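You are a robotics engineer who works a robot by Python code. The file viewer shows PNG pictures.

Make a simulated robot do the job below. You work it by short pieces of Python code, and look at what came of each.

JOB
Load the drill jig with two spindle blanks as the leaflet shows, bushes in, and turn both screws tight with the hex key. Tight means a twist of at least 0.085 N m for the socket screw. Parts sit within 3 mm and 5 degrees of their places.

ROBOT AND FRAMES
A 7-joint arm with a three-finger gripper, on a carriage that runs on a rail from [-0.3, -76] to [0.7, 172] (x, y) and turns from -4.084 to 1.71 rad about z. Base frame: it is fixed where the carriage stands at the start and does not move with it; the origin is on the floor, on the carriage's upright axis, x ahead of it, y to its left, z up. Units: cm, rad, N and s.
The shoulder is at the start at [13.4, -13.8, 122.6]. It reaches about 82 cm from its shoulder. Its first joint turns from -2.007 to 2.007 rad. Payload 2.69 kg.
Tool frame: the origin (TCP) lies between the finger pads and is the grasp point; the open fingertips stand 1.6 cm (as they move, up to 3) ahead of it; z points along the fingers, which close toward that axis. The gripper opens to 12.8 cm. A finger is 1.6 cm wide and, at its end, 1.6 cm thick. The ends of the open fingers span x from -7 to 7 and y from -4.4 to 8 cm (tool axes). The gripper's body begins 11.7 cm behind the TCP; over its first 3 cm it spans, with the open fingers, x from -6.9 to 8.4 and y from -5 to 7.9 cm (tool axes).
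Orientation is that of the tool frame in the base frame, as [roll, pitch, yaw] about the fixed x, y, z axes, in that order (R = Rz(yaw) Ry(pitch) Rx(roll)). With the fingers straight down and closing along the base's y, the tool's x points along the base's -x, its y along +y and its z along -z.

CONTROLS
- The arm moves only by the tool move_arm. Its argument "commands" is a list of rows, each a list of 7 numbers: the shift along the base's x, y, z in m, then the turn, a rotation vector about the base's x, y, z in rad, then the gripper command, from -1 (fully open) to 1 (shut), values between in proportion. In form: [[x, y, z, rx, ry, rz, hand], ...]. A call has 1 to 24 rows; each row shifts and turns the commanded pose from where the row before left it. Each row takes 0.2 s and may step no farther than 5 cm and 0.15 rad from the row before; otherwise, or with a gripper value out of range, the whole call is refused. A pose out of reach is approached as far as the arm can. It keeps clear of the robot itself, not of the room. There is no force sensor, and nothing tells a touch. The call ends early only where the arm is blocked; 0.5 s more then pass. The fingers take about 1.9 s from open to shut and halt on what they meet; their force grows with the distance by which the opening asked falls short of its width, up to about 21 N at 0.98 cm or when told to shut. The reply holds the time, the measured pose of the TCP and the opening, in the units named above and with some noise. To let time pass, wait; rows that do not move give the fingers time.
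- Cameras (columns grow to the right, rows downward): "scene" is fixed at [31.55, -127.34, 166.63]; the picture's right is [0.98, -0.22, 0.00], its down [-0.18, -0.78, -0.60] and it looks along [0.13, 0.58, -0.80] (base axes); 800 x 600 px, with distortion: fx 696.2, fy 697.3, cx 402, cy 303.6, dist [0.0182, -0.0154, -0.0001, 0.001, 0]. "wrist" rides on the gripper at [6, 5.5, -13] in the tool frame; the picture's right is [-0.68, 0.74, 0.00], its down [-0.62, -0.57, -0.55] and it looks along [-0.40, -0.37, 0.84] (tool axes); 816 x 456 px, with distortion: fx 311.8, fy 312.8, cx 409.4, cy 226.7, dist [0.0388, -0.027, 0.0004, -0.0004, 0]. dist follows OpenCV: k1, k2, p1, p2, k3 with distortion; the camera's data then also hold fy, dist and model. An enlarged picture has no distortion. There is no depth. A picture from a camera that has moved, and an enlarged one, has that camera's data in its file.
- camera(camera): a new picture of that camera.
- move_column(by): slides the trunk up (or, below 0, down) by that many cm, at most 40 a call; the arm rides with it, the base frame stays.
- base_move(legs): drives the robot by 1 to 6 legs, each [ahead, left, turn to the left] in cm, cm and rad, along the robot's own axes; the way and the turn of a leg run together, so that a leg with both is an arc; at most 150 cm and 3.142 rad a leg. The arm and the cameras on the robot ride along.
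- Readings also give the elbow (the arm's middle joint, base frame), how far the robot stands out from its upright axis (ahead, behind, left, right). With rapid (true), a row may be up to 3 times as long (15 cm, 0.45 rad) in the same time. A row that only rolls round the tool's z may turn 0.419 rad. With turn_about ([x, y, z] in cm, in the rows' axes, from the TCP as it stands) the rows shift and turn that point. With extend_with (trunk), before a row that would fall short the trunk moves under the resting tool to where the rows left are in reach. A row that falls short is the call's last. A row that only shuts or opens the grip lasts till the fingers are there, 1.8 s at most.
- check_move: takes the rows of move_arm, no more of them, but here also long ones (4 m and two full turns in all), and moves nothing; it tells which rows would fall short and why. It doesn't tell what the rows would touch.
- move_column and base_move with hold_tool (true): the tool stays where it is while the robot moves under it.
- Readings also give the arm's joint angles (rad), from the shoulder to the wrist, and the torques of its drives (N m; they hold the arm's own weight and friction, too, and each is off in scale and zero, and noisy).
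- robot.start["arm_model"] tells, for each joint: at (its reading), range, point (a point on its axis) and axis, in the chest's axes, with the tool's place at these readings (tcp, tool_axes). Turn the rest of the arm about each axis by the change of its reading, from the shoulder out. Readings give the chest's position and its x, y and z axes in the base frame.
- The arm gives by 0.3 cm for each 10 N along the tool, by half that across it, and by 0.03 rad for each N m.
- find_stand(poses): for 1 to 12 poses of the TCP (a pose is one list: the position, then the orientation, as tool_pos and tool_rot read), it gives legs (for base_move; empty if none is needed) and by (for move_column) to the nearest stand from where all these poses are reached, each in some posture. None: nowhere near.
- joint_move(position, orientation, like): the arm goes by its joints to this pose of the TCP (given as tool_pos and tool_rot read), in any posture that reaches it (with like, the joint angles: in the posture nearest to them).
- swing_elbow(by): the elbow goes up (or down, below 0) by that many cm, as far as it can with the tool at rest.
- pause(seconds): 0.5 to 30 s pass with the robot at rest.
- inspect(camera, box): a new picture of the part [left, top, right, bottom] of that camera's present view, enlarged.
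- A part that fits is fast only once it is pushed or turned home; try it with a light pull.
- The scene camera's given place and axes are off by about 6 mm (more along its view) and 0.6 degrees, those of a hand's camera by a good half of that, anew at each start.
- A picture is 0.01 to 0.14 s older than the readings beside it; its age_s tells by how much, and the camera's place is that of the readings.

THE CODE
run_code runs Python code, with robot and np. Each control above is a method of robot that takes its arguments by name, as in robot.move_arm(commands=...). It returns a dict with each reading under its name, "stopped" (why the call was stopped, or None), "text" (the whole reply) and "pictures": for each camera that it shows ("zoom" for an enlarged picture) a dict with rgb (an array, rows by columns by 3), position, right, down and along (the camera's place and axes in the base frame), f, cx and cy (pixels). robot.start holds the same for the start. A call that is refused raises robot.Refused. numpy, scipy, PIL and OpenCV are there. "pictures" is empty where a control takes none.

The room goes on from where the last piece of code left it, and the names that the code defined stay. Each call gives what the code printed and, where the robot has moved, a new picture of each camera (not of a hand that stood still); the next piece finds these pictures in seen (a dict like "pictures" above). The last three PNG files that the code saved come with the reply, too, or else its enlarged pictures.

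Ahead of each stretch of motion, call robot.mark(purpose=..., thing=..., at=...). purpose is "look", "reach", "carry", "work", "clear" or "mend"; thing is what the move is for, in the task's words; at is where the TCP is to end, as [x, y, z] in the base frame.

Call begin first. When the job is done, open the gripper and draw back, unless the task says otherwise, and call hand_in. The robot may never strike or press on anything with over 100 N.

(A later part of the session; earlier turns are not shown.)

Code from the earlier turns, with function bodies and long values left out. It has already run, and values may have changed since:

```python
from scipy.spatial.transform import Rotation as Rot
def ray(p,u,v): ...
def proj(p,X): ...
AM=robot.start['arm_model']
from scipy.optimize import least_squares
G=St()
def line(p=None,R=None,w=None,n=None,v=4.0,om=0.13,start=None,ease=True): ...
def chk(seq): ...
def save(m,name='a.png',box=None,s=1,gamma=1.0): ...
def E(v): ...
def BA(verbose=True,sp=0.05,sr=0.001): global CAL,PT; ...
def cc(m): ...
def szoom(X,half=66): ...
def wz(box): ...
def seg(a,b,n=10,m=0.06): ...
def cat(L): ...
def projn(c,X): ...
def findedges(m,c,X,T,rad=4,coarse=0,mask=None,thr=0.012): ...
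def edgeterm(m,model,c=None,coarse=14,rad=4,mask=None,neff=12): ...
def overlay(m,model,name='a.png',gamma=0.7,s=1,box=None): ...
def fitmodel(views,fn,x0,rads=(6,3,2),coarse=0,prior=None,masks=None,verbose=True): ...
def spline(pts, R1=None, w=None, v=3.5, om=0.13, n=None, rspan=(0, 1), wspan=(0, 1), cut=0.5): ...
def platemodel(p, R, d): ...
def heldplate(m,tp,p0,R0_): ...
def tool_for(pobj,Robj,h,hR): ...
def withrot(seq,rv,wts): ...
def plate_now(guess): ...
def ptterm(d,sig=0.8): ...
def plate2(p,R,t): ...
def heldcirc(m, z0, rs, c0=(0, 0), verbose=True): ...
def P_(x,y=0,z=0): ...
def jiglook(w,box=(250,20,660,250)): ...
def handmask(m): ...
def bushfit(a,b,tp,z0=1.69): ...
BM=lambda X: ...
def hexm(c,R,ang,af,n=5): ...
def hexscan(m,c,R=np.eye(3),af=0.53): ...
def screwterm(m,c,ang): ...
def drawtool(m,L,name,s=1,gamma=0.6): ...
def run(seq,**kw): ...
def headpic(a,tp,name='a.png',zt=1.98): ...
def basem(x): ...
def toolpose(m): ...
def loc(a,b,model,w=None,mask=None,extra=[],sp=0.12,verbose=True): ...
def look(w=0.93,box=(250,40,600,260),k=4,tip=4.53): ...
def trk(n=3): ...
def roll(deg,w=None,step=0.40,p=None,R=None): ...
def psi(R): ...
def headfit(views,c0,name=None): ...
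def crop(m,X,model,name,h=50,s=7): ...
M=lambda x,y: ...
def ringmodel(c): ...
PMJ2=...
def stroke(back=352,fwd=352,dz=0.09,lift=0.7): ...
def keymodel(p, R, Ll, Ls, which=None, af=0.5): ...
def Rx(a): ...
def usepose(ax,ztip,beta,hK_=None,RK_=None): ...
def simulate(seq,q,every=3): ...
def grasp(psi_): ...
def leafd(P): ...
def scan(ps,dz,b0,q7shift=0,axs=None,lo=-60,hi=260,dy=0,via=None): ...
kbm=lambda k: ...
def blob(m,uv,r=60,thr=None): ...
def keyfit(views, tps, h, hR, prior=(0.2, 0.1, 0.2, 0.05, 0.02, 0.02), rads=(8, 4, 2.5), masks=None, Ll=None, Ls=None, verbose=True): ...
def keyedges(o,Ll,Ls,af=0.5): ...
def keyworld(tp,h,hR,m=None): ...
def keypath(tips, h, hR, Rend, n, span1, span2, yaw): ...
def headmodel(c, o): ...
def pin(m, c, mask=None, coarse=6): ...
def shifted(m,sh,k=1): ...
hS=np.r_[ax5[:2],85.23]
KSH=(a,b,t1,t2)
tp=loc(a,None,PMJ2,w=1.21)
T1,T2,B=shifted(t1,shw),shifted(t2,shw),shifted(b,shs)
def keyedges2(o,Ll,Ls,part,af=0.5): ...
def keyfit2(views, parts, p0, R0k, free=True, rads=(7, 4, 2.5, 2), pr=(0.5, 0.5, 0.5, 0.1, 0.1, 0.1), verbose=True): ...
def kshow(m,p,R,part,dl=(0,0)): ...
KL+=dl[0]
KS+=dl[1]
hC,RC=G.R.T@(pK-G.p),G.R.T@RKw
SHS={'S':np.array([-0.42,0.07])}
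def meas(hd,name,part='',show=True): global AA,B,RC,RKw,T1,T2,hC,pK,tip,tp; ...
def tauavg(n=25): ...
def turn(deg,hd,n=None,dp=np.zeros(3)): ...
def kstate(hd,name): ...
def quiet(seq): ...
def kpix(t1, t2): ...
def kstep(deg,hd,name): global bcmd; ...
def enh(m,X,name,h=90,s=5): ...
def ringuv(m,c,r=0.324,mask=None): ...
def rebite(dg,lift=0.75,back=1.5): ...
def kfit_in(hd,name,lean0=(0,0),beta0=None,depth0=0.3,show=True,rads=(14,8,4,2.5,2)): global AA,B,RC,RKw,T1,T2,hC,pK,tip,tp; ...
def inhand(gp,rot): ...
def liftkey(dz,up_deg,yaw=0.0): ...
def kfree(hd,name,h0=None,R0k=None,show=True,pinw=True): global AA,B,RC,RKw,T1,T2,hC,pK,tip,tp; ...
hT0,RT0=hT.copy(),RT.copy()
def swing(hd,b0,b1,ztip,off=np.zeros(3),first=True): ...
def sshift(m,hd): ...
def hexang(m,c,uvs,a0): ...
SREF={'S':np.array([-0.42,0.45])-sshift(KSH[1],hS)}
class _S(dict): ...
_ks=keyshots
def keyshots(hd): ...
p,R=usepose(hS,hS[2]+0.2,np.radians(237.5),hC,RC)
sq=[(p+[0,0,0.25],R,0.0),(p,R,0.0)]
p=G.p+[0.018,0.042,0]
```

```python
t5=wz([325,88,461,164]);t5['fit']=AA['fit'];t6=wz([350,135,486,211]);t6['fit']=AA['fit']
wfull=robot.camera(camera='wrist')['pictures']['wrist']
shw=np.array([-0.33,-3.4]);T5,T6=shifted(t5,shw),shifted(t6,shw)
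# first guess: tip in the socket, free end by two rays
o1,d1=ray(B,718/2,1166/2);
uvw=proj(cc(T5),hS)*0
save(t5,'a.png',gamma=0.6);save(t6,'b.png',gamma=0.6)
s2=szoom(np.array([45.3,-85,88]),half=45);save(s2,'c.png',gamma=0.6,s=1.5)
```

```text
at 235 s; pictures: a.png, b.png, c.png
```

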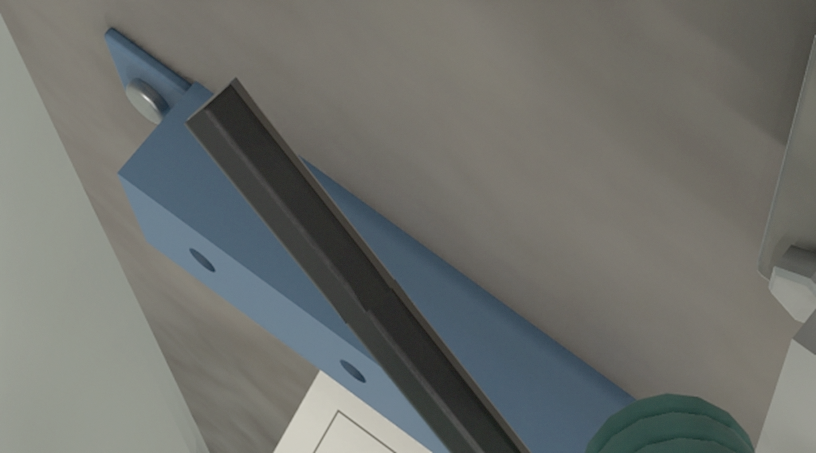

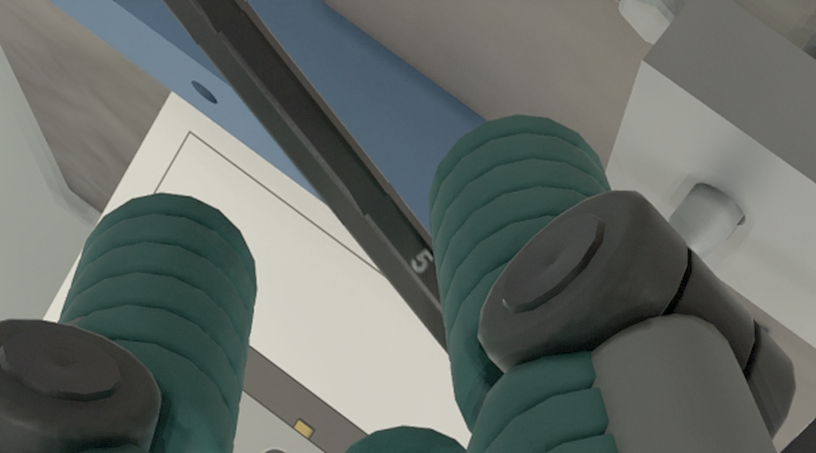

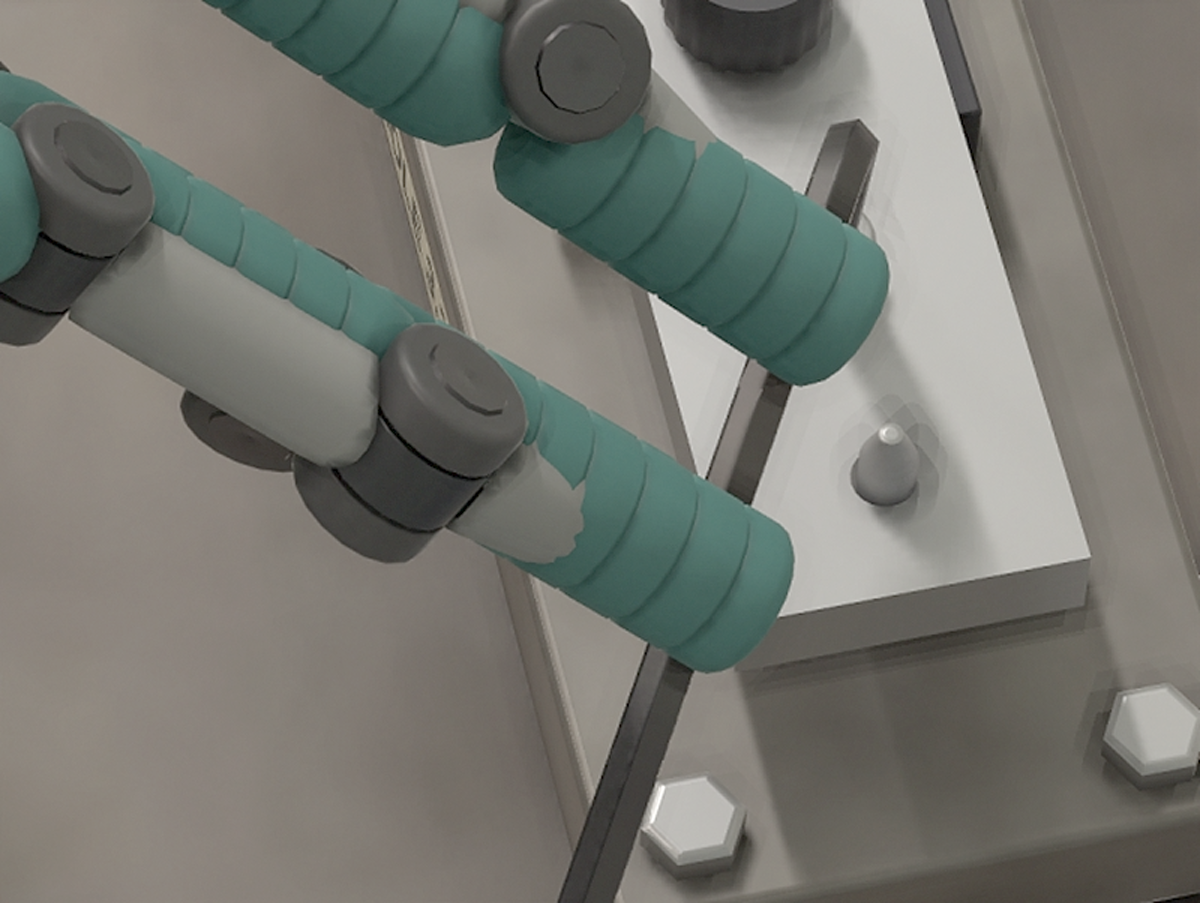

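```python
def f0(x):
    be=x[0];X=-np.array([np.cos(be),np.sin(be),0]);Y=np.array([0,0,-1.]);R=E([x[1],x[2],0])@np.c_[X,Y,np.cross(X,Y)];p=hS-[0,0,0.15]-R@[0,KS-0.15-x[3],0]
    return p,R
def res(x):
    p,R=f0(x);e=p+R@[-KL,0,0];return np.r_[proj(cc(T5),e)-[211,101],proj(cc(B),e)-[359,584],x[3]/0.03,(proj(cc(B),p+R@[-0.2,0.2,0])-[492,212])[0]]
s_=least_squares(res,[np.radians(238),0.1,0,0]);print(s_.x,s_.fun.round(1));p0_,R0_=f0(s_.x)
def keyedgesX(o,Ll,Ls,part,af=0.5):
    return _ke2(o,Ll,Ls,part,af)
pK,RKw,tip,_=keyfit2([T1,T5,T6,B],['Swi','Lw','Lw','L'],p0_,R0_,free=False,rads=(8,5,3,2),pr=(0.03,0.03,0.1,0.1,0.1,0.1))
print('tip-head',tip-hS)
for s in (-9.2,-6,-4.77,-3.56,0): print(s,(tp[1].T@(pK+RKw@[s,0,0]-tp[0])).round(3))
print('turn from first grip',np.degrees(Rot.from_matrix(tp[1].T@RKw@RT0.T).as_rotvec()).round(2))
overlay(T1,cat([headmodel(hS,T1['position']),kshow(T1,pK,RKw,'Swi')]),'a.png',s=1.0);overlay(T6,keymodel(pK,RKw,KL,KS,range(6)),'b.png',s=1.0);overlay(B,kshow(B,pK,RKw,'L'),'c.png',s=1.5)
```

```text
[4.155 0.155 0.031 0.03 ] [-0.5 -0.  -0.6  0.9  1.  -0. ]
tip [ 47.726 -81.146  84.932] lean(top x,y) deg [-0.47 -7.77] beta 238.27 dL,dS [-0.  0.] med 0.16 [27, 40, 10, 40]
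tip-head [ 0.041  0.014 -0.298]
-9.2 [4.773 1.124 2.976]
-6 [1.591 0.806 2.861]
-4.77 [0.368 0.684 2.817]
-3.56 [-0.835  0.564  2.774]
0 [-4.375  0.21   2.646]
turn from first grip [-3.37 -2.16  5.63]
at 235 s; pictures: a.png, b.png, c.png
```

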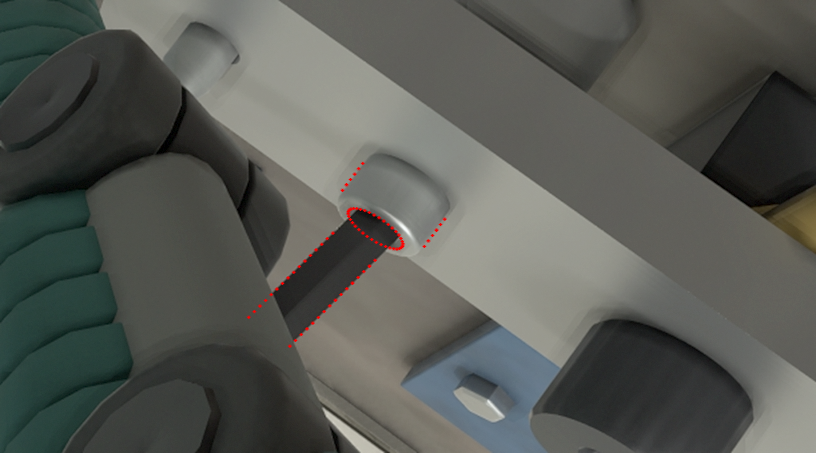

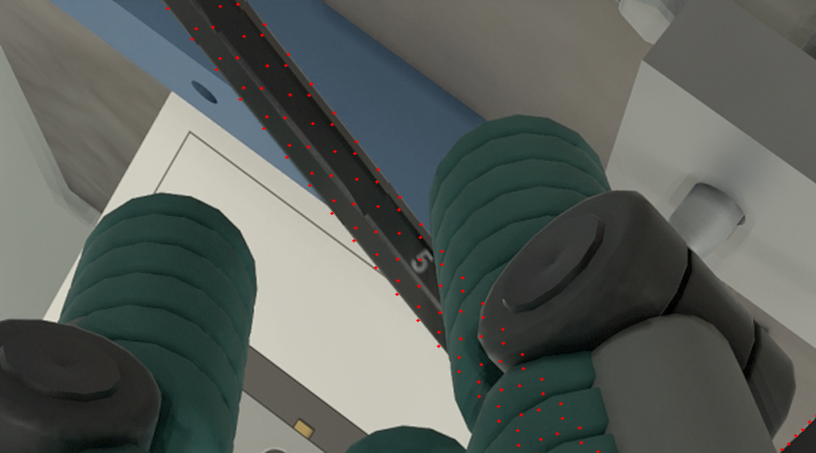

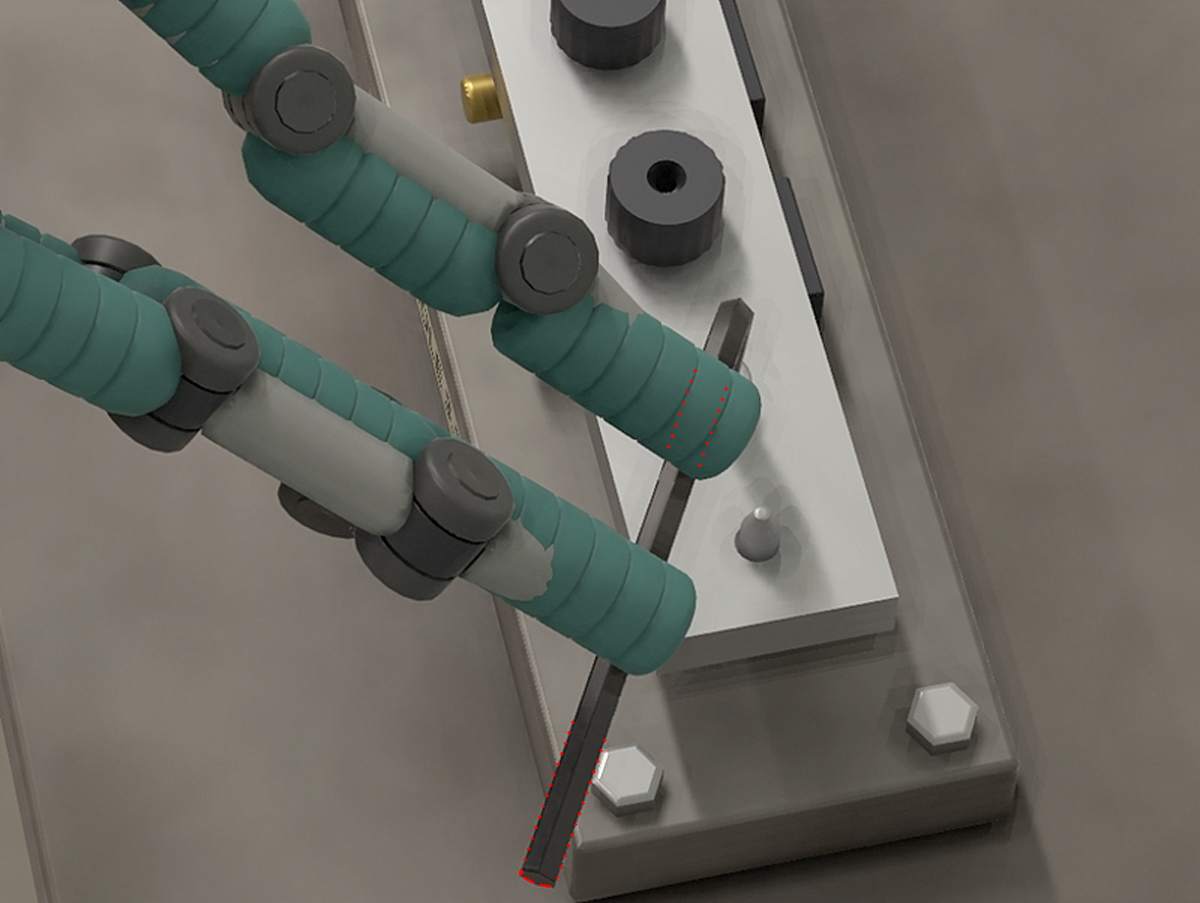

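```python
Rn=RT0.copy();hn=np.array([0.0,0.31,2.13])-Rn@[-4.77,0,0]
pt,Rt=tool_for(pK,RKw,hn,Rn);dR=Rt@tp[1].T
pc,Rc_=G.p+(pt-tp[0]),dR@G.R
sq=line(pc,Rc_,2.1,n=3);chk(sq);print(pc-G.p)
KH=(pK.copy(),RKw.copy())
robot.mark(purpose='mend',thing='hex key, deeper grip',at=[float(v) for v in pc])
r=run(sq)
a,b,t1,t2=keyshots(hS);tp=loc(a,None,PMJ2,w=2.1)
for t in (t1,t2): t['fit']=a['fit']
T1,T2,B=shifted(t1,shw),shifted(t2,shw),shifted(b,SHS['S'])
pK,RKw,tip,_=keyfit2([T1,T2,B],['Swi','Lw','L'],*KH,free=False,rads=(8,5,3,2),pr=(0.03,0.03,0.1,0.1,0.1,0.1))
for s in (-6,-4.77,-3.56): print(s,(tp[1].T@(pK+RKw@[s,0,0]-tp[0])).round(3))
print('turn from first grip',np.degrees(Rot.from_matrix(tp[1].T@RKw@RT0.T).as_rotvec()).round(2))
overlay(T2,kshow(T2,pK,RKw,'Lw'),'b.png',s=1.0);overlay(B,kshow(B,pK,RKw,'L'),'c.png',s=1.5)
```

```text
every row is in reach
[ 0.166 -0.648 -0.598]
t 236.1 pos [ 43.66 -84.97  89.02] cmd [ 43.717 -84.918  89.066] drot [-0.004 -0.001  0.001] w 2.09 stopped None
  q [ 1.307 -2.199  0.834  2.56  -2.269  1.223  1.662] tau [ -0.08  -0.77 -11.39   1.11   0.55   1.66   0.03] elbow [24.3, -72.56, 128.34] chest [-0.32, -75.74, 111.57]
tool [ 43.754 -85.009  89.088] rot vs cmd [-0.004 -0.002  0.001] cmd [ 43.717 -84.918  89.066] corr [ 0.179 -0.113  0.095 -0.     0.001  0.   ] cost 11.0
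tip [ 47.716 -81.142  84.941] lean(top x,y) deg [-0.35 -7.87] beta 238.29 dL,dS [0. 0.] med 0.21 [29, 33, 44]
-6 [1.157 0.317 2.117]
-4.77 [-0.073  0.313  2.112]
-3.56 [-1.283  0.309  2.108]
turn from first grip [-0.55 -0.15  0.19]
at 236 s; pictures: scene, wrist, b.png, c.png
```

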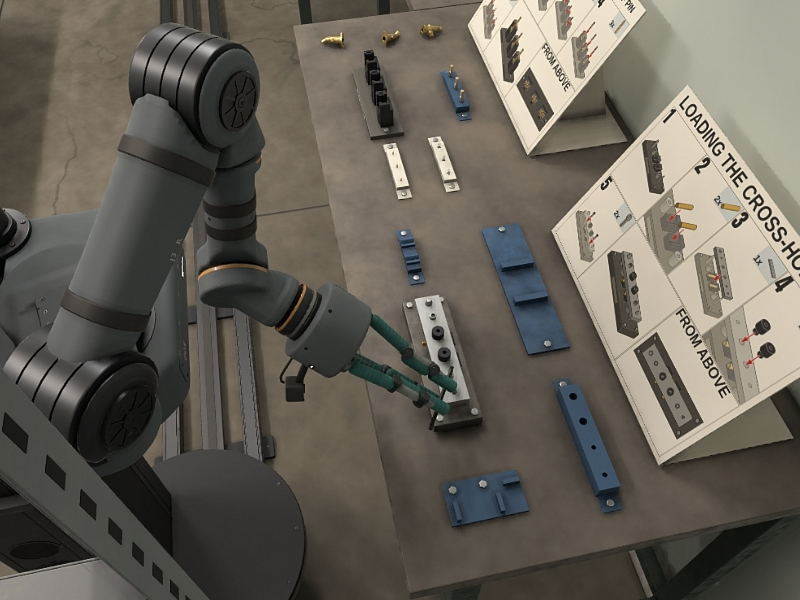

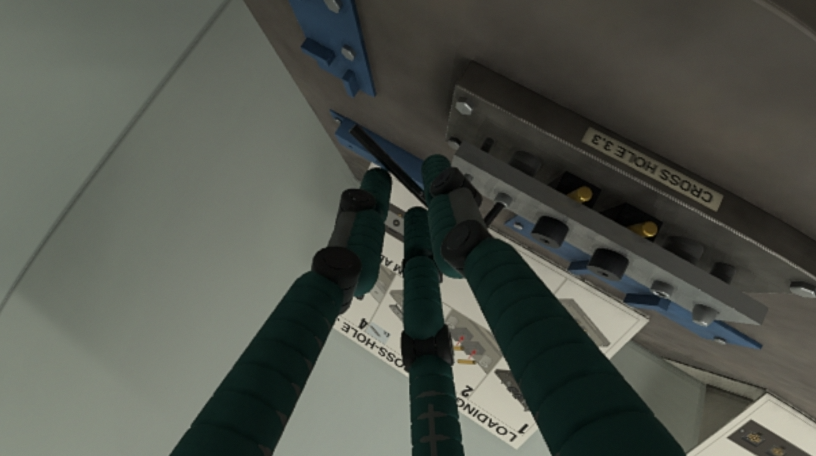

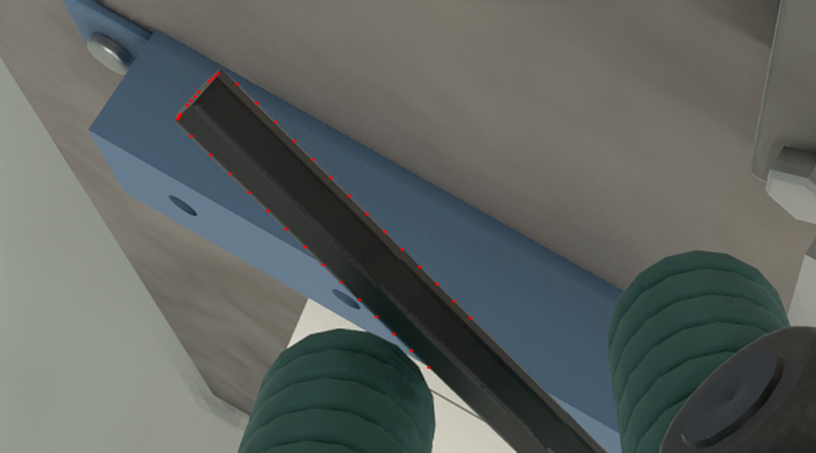

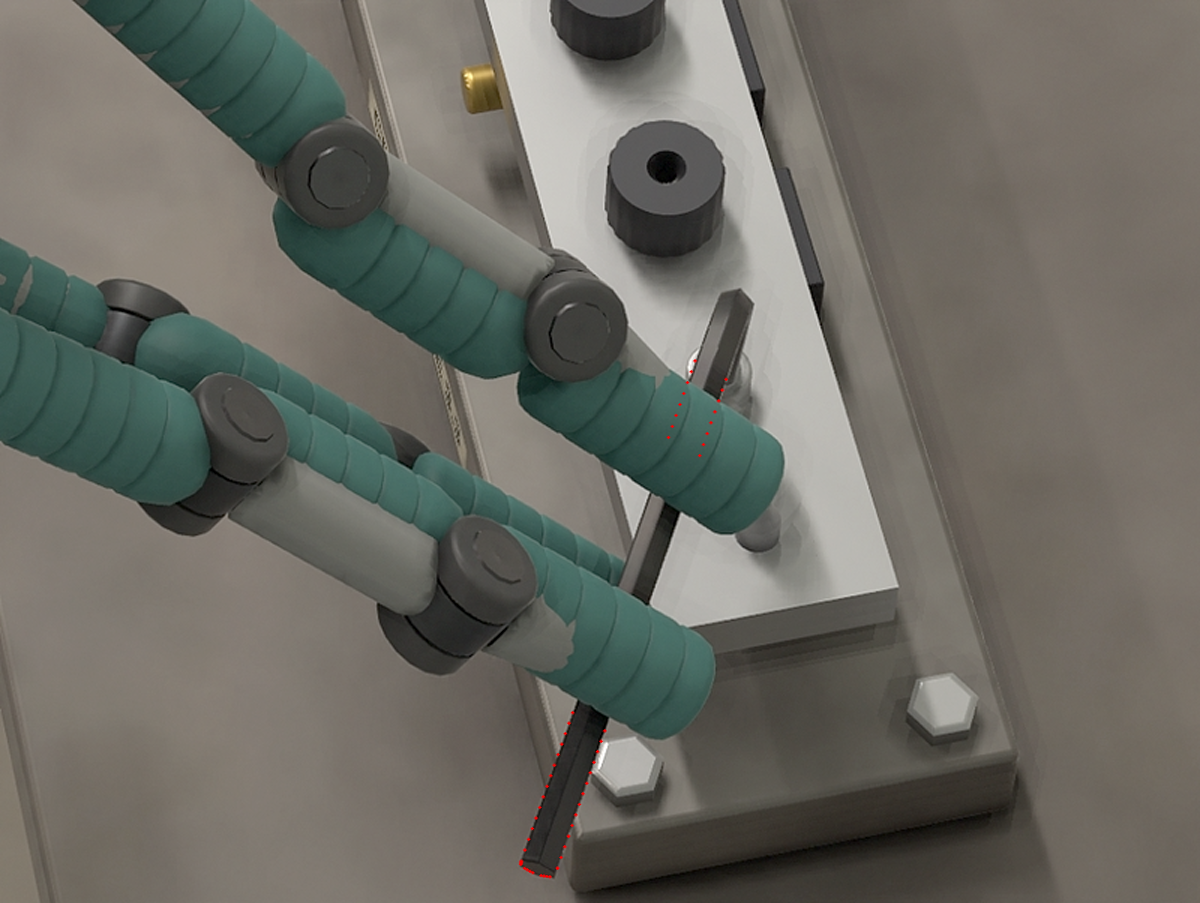

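```python
hT,RT=tp[1].T@(pK-tp[0]),RT0.copy();hT=np.array([-0.073,0.307,2.11])-RT@[-4.77,0,0]
pt,Rt=usepose(hS,hS[2]-0.30,np.radians(235.0),hT,RT)
pc=pt-np.array([0.04,-0.09,0.01])
sq=[(G.p,G.R,0.0)]+line(pc,Rt,0.0,n=3,start=(G.p,G.R,0.0));chk(sq)
r=run(sq)
SHS['w']=np.array([0.0,-3.8]);meas(hS,'S','i');bcmd=235.0
```

```text
every row is in reach
t 237.8 pos [ 43.46 -84.03  89.6 ] cmd [ 43.524 -84.093  89.593] drot [ 0.001  0.002 -0.   ] w 1.21 stopped None
  q [ 1.15  -2.178  0.853  2.475 -1.944  1.196  1.461] tau [ -0.55  -1.06 -11.46   0.58   0.34   1.67   0.11] elbow [24.6, -69.46, 127.77] chest [-0.33, -75.72, 111.58]
tool [ 43.619 -84.186  89.685] rot vs cmd [-0.001  0.002 -0.001] cmd [ 43.524 -84.093  89.593] corr [ 0.052 -0.088 -0.002 -0.002  0.001  0.001] cost 10.6
tip [ 47.69  -81.153  85.019] lean(top x,y) deg [ 0.67 -0.3 ] beta 234.88 dL,dS [0. 0.] med 0.16 [32, 33, 67]
tip-head [ 0.005  0.007 -0.211] | in tool: origin [ 0.008 -0.01  -0.017] tip [ 0.01   0.009 -0.048] turn (key axes) deg [0.63 0.05 0.03]
at 238 s; pictures: scene, wrist, a.png, b.png
```

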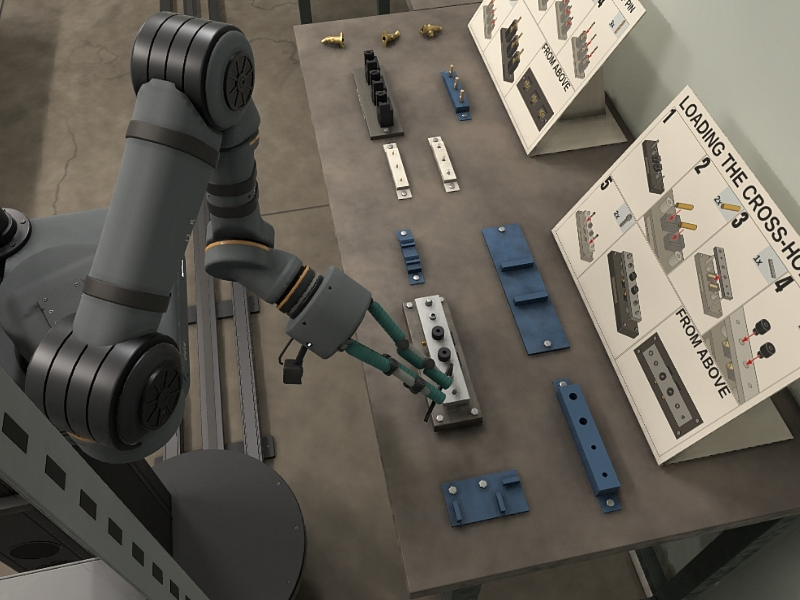

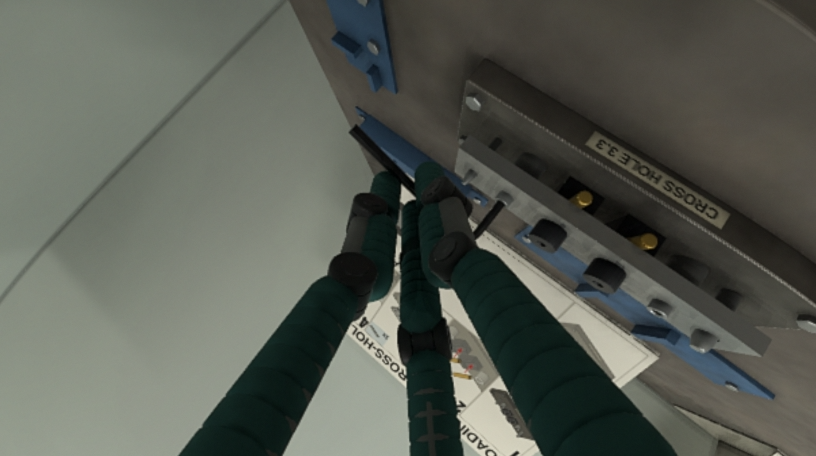

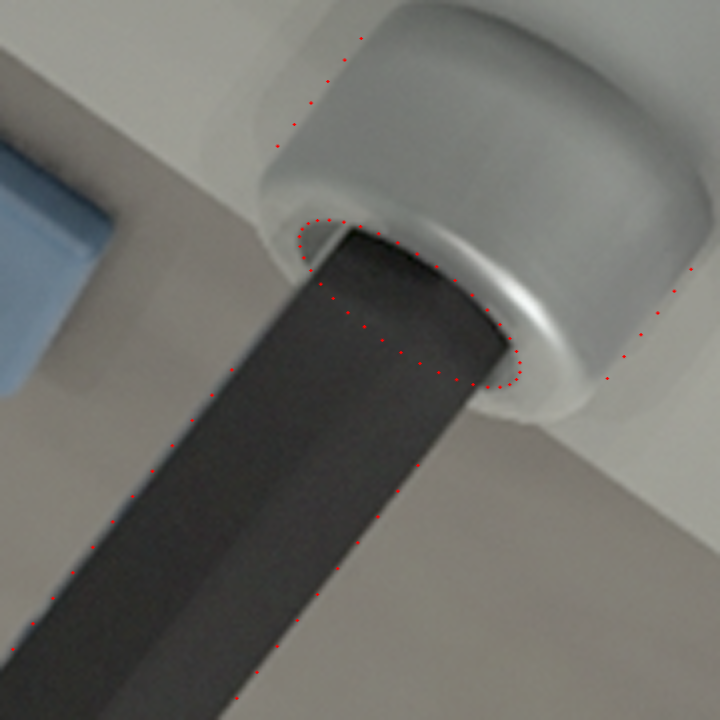

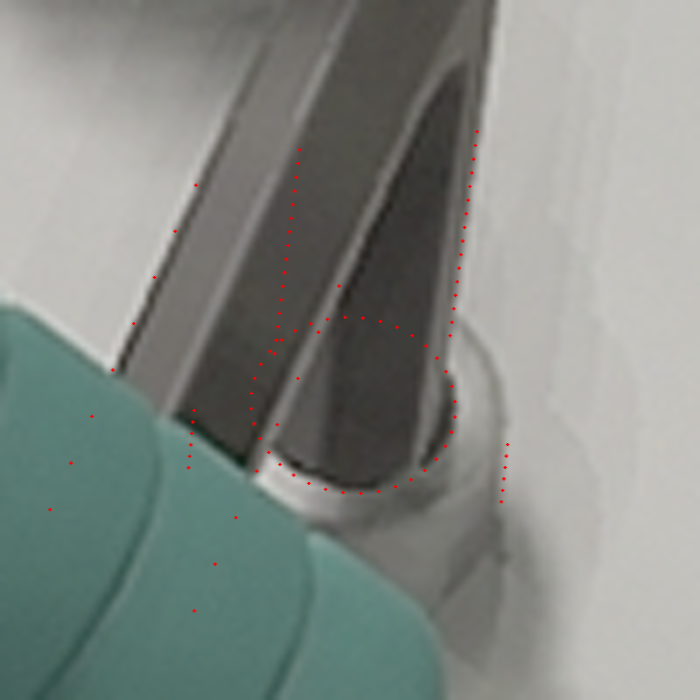

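```python
hT,RT=tp[1].T@(pK-tp[0]),tp[1].T@RKw
RT=E(np.radians([0.3,0,0]))@RT;hT=np.array([-0.07,0.30,2.10])-RT@[-4.77,0,0]
print(np.degrees(Rot.from_matrix(RT@RT0.T).as_rotvec()),np.round(AM['axis'],2))
RAW={}
for part,m in (('Swi',T1),('Lw',T2)):
    c=dict(m);Rc=CAL['hR'];c.update(position=CAL['hp'],right=Rc[:,0],down=Rc[:,1],along=Rc[:,2]);RAW[part]=c
PX0=kpix(T1,T2)
def offs(b): return np.array([np.interp(b,[113,207,235],v) for v in ([-0.10,0.02,0.09],[-0.03,-0.09,-0.08],[0.02,0.02,0.06])])
def kpose(hd,b,depth=0.32):
    p,R=usepose(hd,hd[2]-depth,np.radians(b),hT,RT);return (p-offs(b),R,0.0)
def kstep(deg,hd,name):
    global bcmd
    bcmd-=deg;r=quiet([kpose(hd,bcmd)]);d=kstate(hd,name);d['px']=kpix(T1,T2)-PX0;d['stop']=r['stopped']
    ideal=usepose(hd,hd[2]-0.32,np.radians(bcmd),hT,RT)[0];e=tp[0]-ideal;u=np.array([np.cos(np.radians(bcmd)),np.sin(np.radians(bcmd)),0]);v=np.array([-u[1],u[0],0])
    d['e']=np.array([e@u,e@v,e[2]]);print('     px',d['px'].round(1),'hand vs ideal (radial, held back, up)',d['e'].round(3),'q',d['q'].round(2));return d
robot.mark(purpose='work',thing='socket screw, with the hex key',at=[float(v) for v in kpose(hS,170)[0]])
K2=[]
for dg in (4,4,4,4,5,5):
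    d=kstep(dg,hS,'S');K2.append(d)
    if d['stop'] or d['be']-bcmd>2.5 or np.abs(d['gp']).max()>0.13 or d['tip'][2]>-0.2: break
meas(hS,'S','i')
```

```text
[-0.329  0.062 -0.003] [[ 0.    0.   -1.  ]
 [ 0.    0.   -1.  ]
 [ 1.   -0.09  0.  ]
 [ 1.   -0.09  0.  ]
 [-0.08 -0.88 -0.46]
 [ 0.78 -0.37 -0.5 ]
 [ 0.   -0.   -1.  ]]
cmd 231.0 key 231.35 lag 0.35 inhand rot [-0.23 -0.21 -0.29] slip [ 0.002 -0.    -0.031] tool err [ 0.04 -0.18  0.07] [-0.04 -0.26  0.14] tip [ 0.01 -0.   -0.19] lean [-0.6 -0. ] w 1.21 tau [ -0.43  -1.04 -10.55   0.68   0.45   1.34   0.02]
     px [-1.9 -2.  -1.9  0.1] hand vs ideal (radial, held back, up) [0.024 0.037 0.07 ] q [ 1.11 -2.16  0.87  2.43 -1.83  1.19  1.42]
tool [ 43.372 -83.928  89.633] rot vs cmd [-0.001 -0.005  0.003] cmd [ 43.281 -83.805  89.508] corr [ 0.185 -0.113  0.157 -0.001  0.001  0.   ] cost 11.5
tip [ 47.699 -81.163  85.035] lean(top x,y) deg [-0.6  -0.03] beta 231.35 dL,dS [-0.  0.] med 0.15 [32, 38, 73]
tip-head [ 0.014 -0.003 -0.195] | in tool: origin [-0.002 -0.01  -0.053] tip [-0.017 -0.016 -0.043] turn (key axes) deg [-0.22 -0.2  -0.27]
at 238 s; pictures: scene, wrist, a.png, b.png
```

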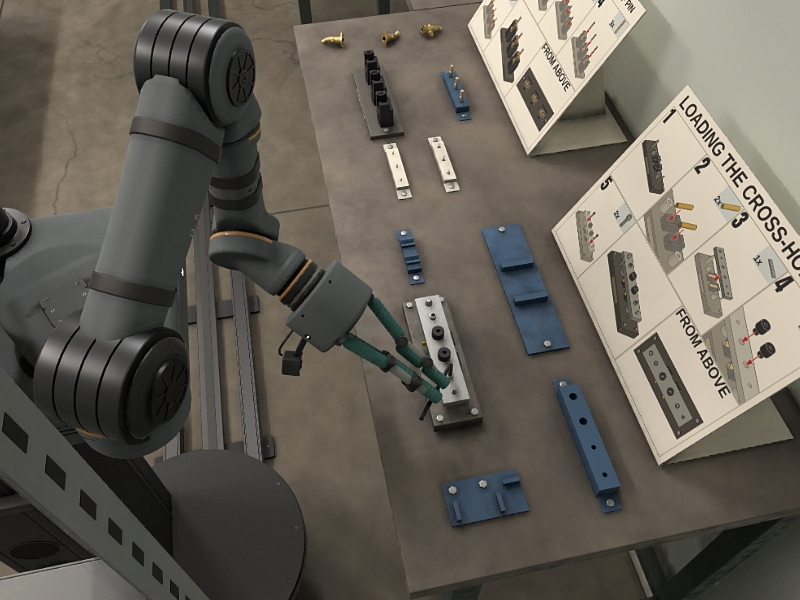

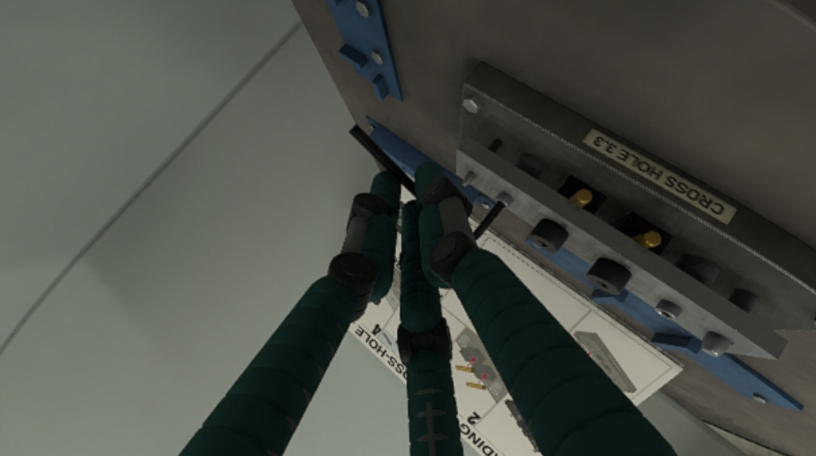

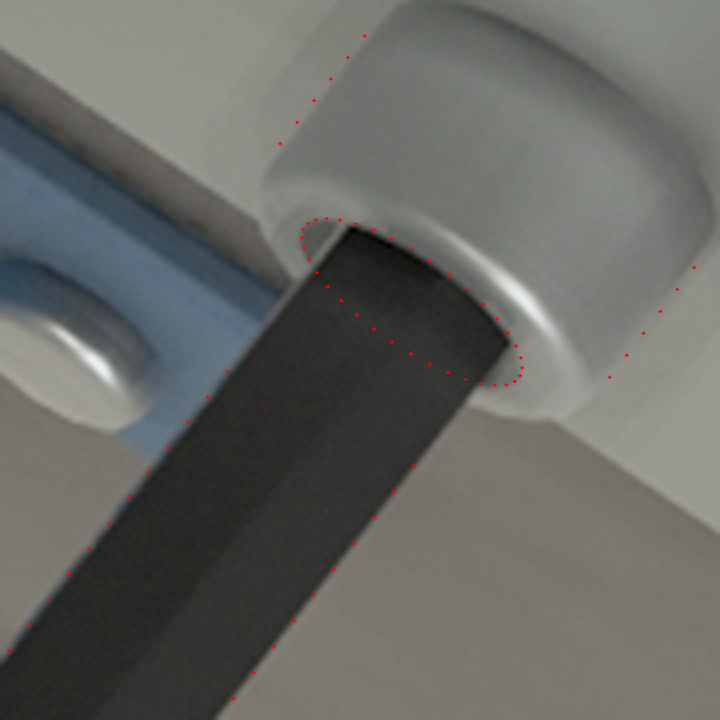

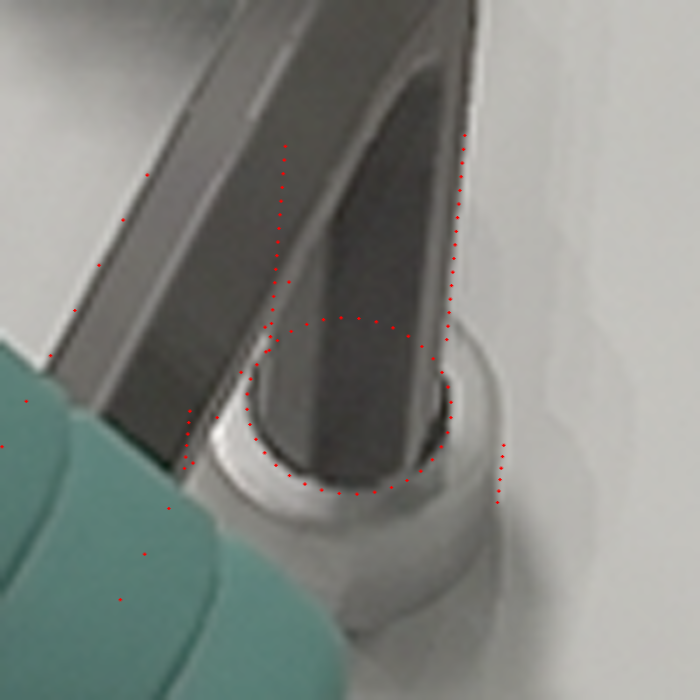

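```python
def offs(b): return np.array([np.interp(b,[113,207,235],v) for v in ([-0.10,0.02,0.10],[-0.03,-0.09,-0.10],[0.02,0.04,0.11])])
bcmd=234.0
r=quiet([kpose(hS,bcmd,0.35),kpose(hS,bcmd,0.35)]);d=kstate(hS,'S')
```

```text
cmd 234.0 key 234.38 lag 0.38 inhand rot [-0.97 -0.23 -0.34] slip [ 0.008 -0.006 -0.023] tool err [ 0.03 -0.17  0.08] [0.1  0.17 0.15] tip [ 0.02  0.   -0.32] lean [-0.8  0.2] w 1.21 tau [ -1.07  -1.38 -11.29   0.19   0.28   1.2   -0.02]
at 239 s; pictures: scene, wrist, 1369_zoom.png, 1370_zoom.png, 1371_zoom.png
```

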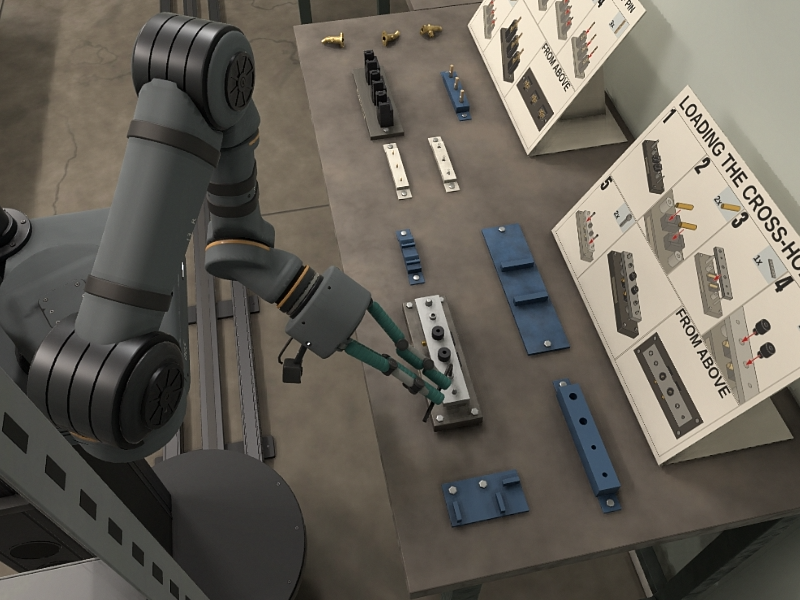

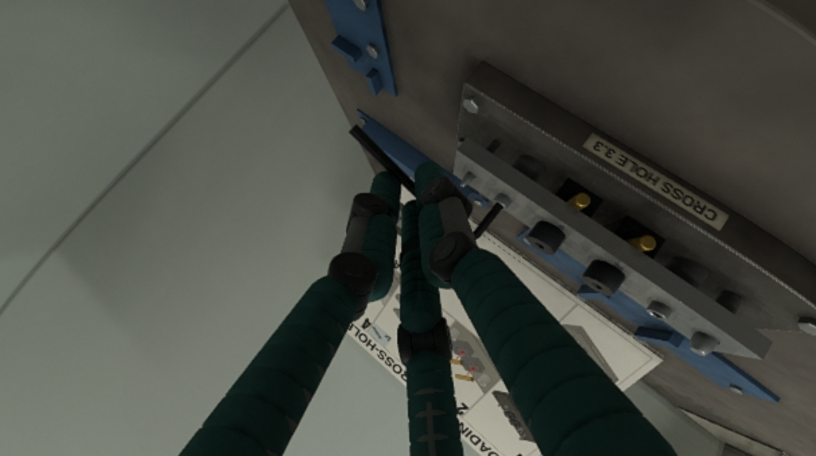

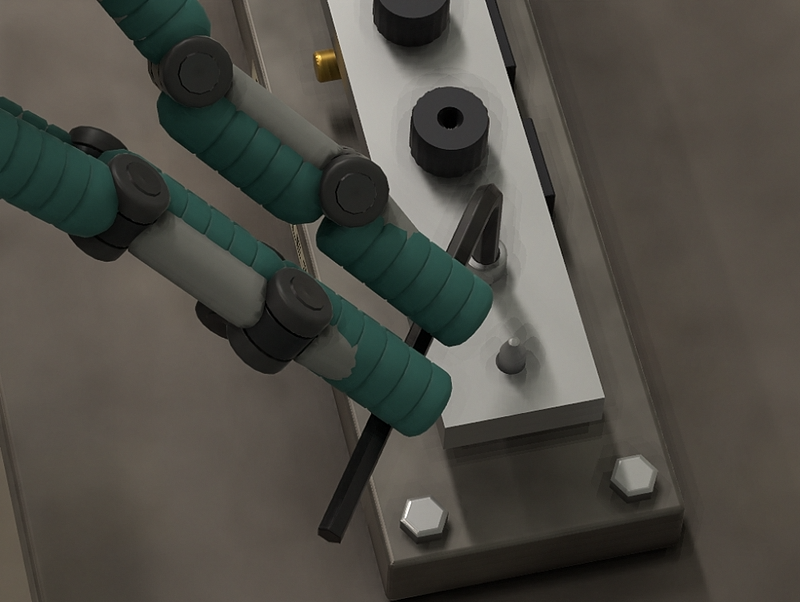

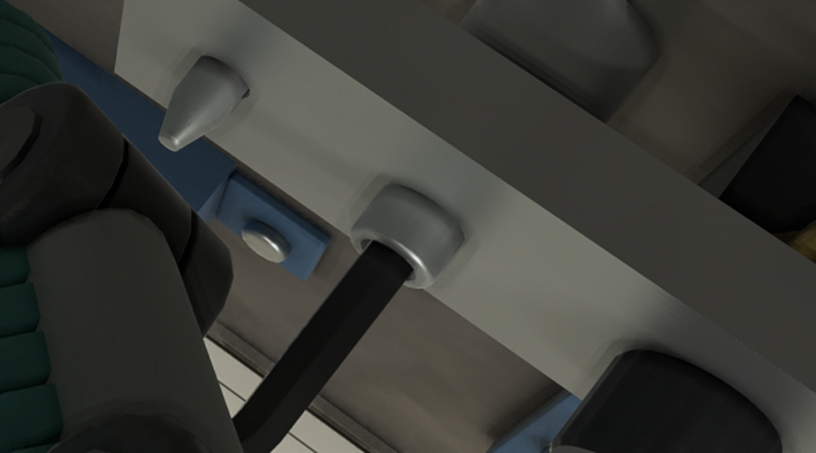

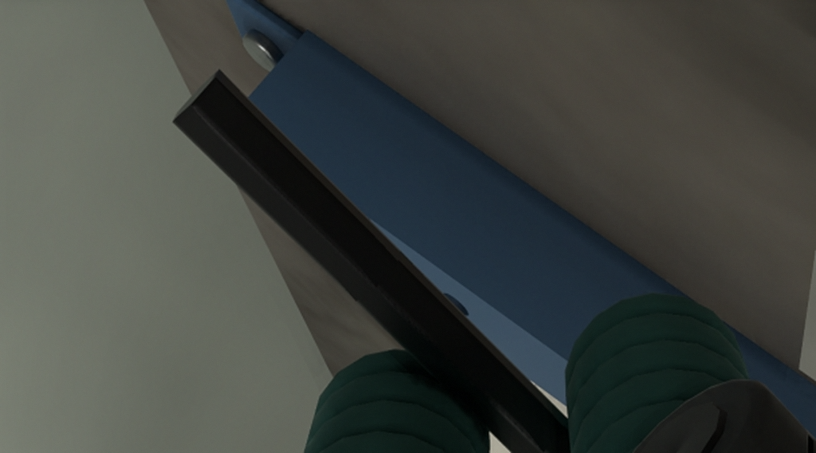

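```python
_kp=kpose
def kpose(hd,b,depth=0.34): return _kp(hd,b,depth)
K2=[]
for dg in (5,4,4,4,5,5):
    d=kstep(dg,hS,'S');K2.append(d)
    if d['stop'] or d['be']-bcmd>2.5 or np.abs(d['gp']).max()>0.13 or d['tip'][2]>-0.22: break
meas(hS,'S','i')
```

```text
cmd 229.0 key 230.73 lag 1.73 inhand rot [-1.05 -1.59 -0.74] slip [ 0.008 -0.006 -0.019] tool err [ 0.04 -0.16  0.18] [-0.1   0.11  0.13] tip [ 0.02 -0.   -0.33] lean [-1.2  0.2] w 1.21 tau [ -0.7   -1.14 -12.03   0.71   0.41   1.29   0.2 ]
     px [-7.  -6.8 -2.7 -0.1] hand vs ideal (radial, held back, up) [ 0.018  0.113 -0.071] q [ 1.08 -2.14  0.87  2.4  -1.76  1.18  1.39]
cmd 225.0 key 226.19 lag 1.19 inhand rot [ 0.89 -0.91 -0.93] slip [-0.002 -0.043  0.077] tool err [ 0.06 -0.16  0.27] [-0.15  0.15  0.29] tip [ 0.09 -0.09 -0.37] lean [ 0.1 -1.1] w 1.21 tau [ -1.08  -1.4  -11.32   0.17   0.59   1.25   0.17]
     px [-12.    8.4  -5.1  -0.7] hand vs ideal (radial, held back, up) [ 0.043  0.196 -0.107] q [ 1.04 -2.11  0.87  2.35 -1.66  1.18  1.33]
cmd 221.0 key 222.32 lag 1.32 inhand rot [ 0.74 -1.2  -0.93] slip [ 0.002 -0.038  0.077] tool err [ 0.04 -0.16  0.26] [-0.32  0.29  0.13] tip [ 0.08 -0.1  -0.38] lean [ 0.1 -0.9] w 1.21 tau [ -0.96  -2.   -12.88  -0.56   0.12   0.74   0.17]
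     px [ 0.4  1.2 -5.4 -0.6] hand vs ideal (radial, held back, up) [ 0.024  0.192 -0.093] q [ 0.99 -2.06  0.88  2.3  -1.56  1.2   1.27]
cmd 217.0 key 218.56 lag 1.56 inhand rot [ 0.69 -1.55 -1.  ] slip [ 0.002 -0.029  0.072] tool err [ 0.04 -0.14  0.27] [-0.24  0.31  0.02] tip [ 0.06 -0.09 -0.38] lean [-0.1 -0.9] w 1.21 tau [ -0.75  -1.5  -12.85   0.32   0.41   1.31   0.13]
     px [ 5.2  1.5 -6.1 -1.4] hand vs ideal (radial, held back, up) [ 0.027  0.204 -0.103] q [ 0.95 -2.02  0.88  2.24 -1.47  1.22  1.21]
cmd 212.0 key 213.01 lag 1.01 inhand rot [ 1.99 -1.04 -0.83] slip [ 0.003 -0.027  0.066] tool err [ 0.05 -0.12  0.26] [-0.22  0.27 -0.02] tip [ 0.03 -0.06 -0.39] lean [ 0.6 -1.9] w 1.21 tau [ -1.68  -1.84 -13.3   -0.91   0.32   0.73   0.11]
     px [ 0.4  1.2 -5.8 -1.5] hand vs ideal (radial, held back, up) [ 0.026  0.191 -0.101] q [ 0.89 -1.96  0.9   2.17 -1.38  1.25  1.14]
cmd 207.0 key 208.96 lag 1.96 inhand rot [ 0.23 -1.96 -1.48] slip [ 0.005 -0.006 -0.037] tool err [ 0.06 -0.09  0.25] [-0.43  0.22 -0.01] tip [-0.    0.02 -0.31] lean [-1.  -0.5] w 1.21 tau [ -1.73  -1.8  -13.2   -0.65   0.64   0.81   0.13]
     px [ 2.7  2.8 -7.4 -2.1] hand vs ideal (radial, held back, up) [ 0.038  0.167 -0.114] q [ 0.84 -1.89  0.91  2.1  -1.3   1.3   1.08]
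tool [ 42.669 -82.057  89.447] rot vs cmd [-0.008  0.004 -0.   ] cmd [ 42.606 -81.802  89.502] corr [ 0.171 -0.108  0.068 -0.001  0.001  0.   ] cost 10.0
tip [ 47.683 -81.142  84.916] lean(top x,y) deg [-0.95 -0.49] beta 208.95 dL,dS [0. 0.] med 0.24 [32, 38, 59]
tip-head [-0.002  0.018 -0.314] | in tool: origin [ 0.01  -0.027 -0.239] tip [-0.075 -0.02  -0.254] turn (key axes) deg [ 0.27 -1.96 -1.47]
at 243 s; pictures: scene, wrist, a.png, b.png
```

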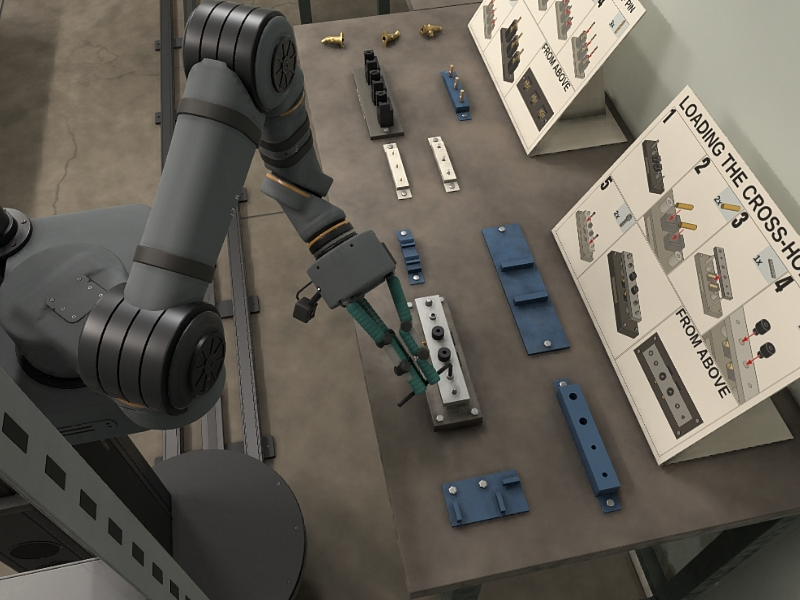

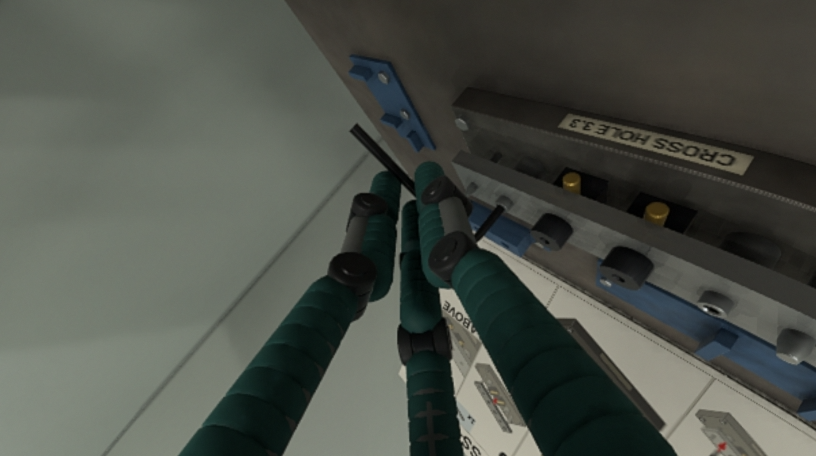

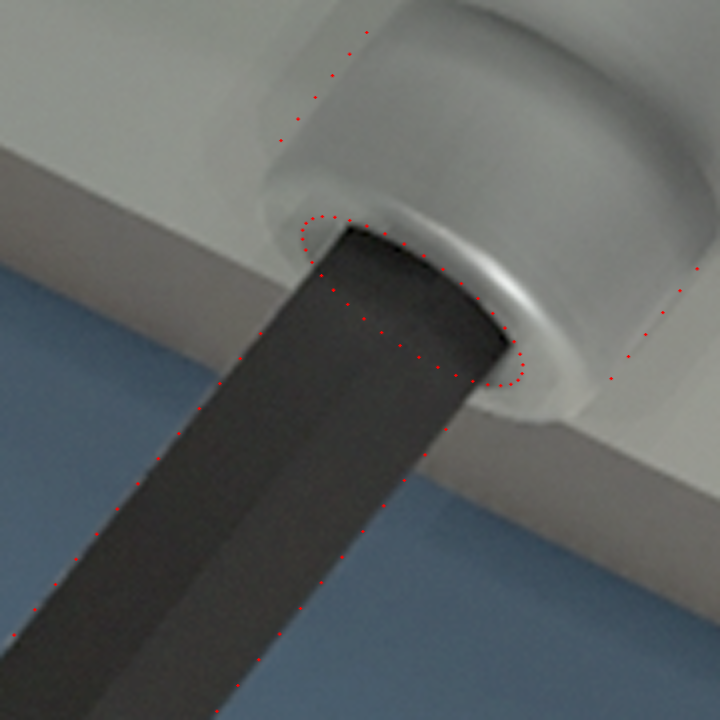

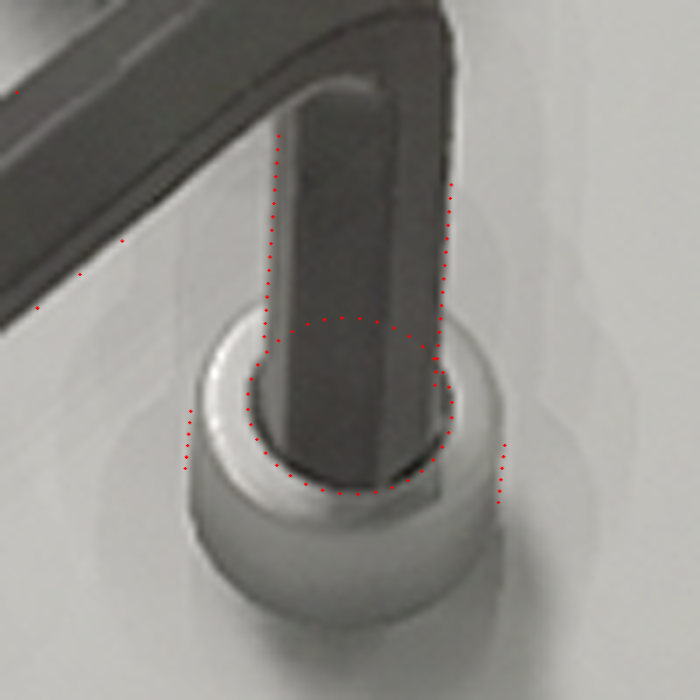

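```python
print('loaded tool-cmd',tp[0]-G.p)
RT=E(np.radians([0.3,-2.3,0]))@RT;hT=np.array([-0.065,0.30,2.09])-RT@[-4.77,0,0]
p,R=usepose(hS,hS[2]-0.31,np.radians(214.0),hT,RT);bcmd=214.0
r=run([(p-np.array([0.05,-0.12,0.05]),R,0.0)]);d=kstate(hS,'S');print('tool-cmd',tp[0]-G.p)
meas(hS,'S','i')
```

```text
loaded tool-cmd [ 0.063 -0.255 -0.055]
t 243.4 pos [ 42.77 -82.32  89.44] cmd [ 42.785 -82.345  89.526] drot [-0.003 -0.002 -0.005] w 1.21 stopped None
  q [ 0.88  -1.937  0.892  2.169 -1.363  1.257  1.119] tau [ -0.91  -0.86 -12.59  -0.31   0.04   1.2    0.05] elbow [27.63, -66.52, 126.96] chest [-0.26, -75.67, 111.59]
cmd 214.0 key 214.53 lag 0.53 inhand rot [-1.55 -0.86 -0.43] slip [ 0.003 -0.008  0.026] tool err [ 0.02 -0.02  0.04] [-0.17 -0.06 -0.33] tip [ 0.01  0.01 -0.34] lean [-1.3  1.2] w 1.21 tau [ -0.91  -0.86 -12.59  -0.31   0.04   1.2    0.05]
tool-cmd [ 0.009 -0.049 -0.01 ]
tool [ 42.794 -82.394  89.516] rot vs cmd [-0.003 -0.001 -0.006] cmd [ 42.785 -82.345  89.526] corr [ 0.11  -0.114  0.109  0.001  0.001 -0.   ] cost 10.1
tip [ 47.698 -81.155  84.891] lean(top x,y) deg [-1.3   1.22] beta 214.54 dL,dS [-0.  0.] med 0.13 [32, 38, 83]
tip-head [ 0.013  0.005 -0.339] | in tool: origin [ 0.007  0.    -0.054] tip [-0.022 -0.048  0.021] turn (key axes) deg [-1.57 -0.86 -0.43]
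at 243 s; pictures: scene, wrist, a.png, b.png
```

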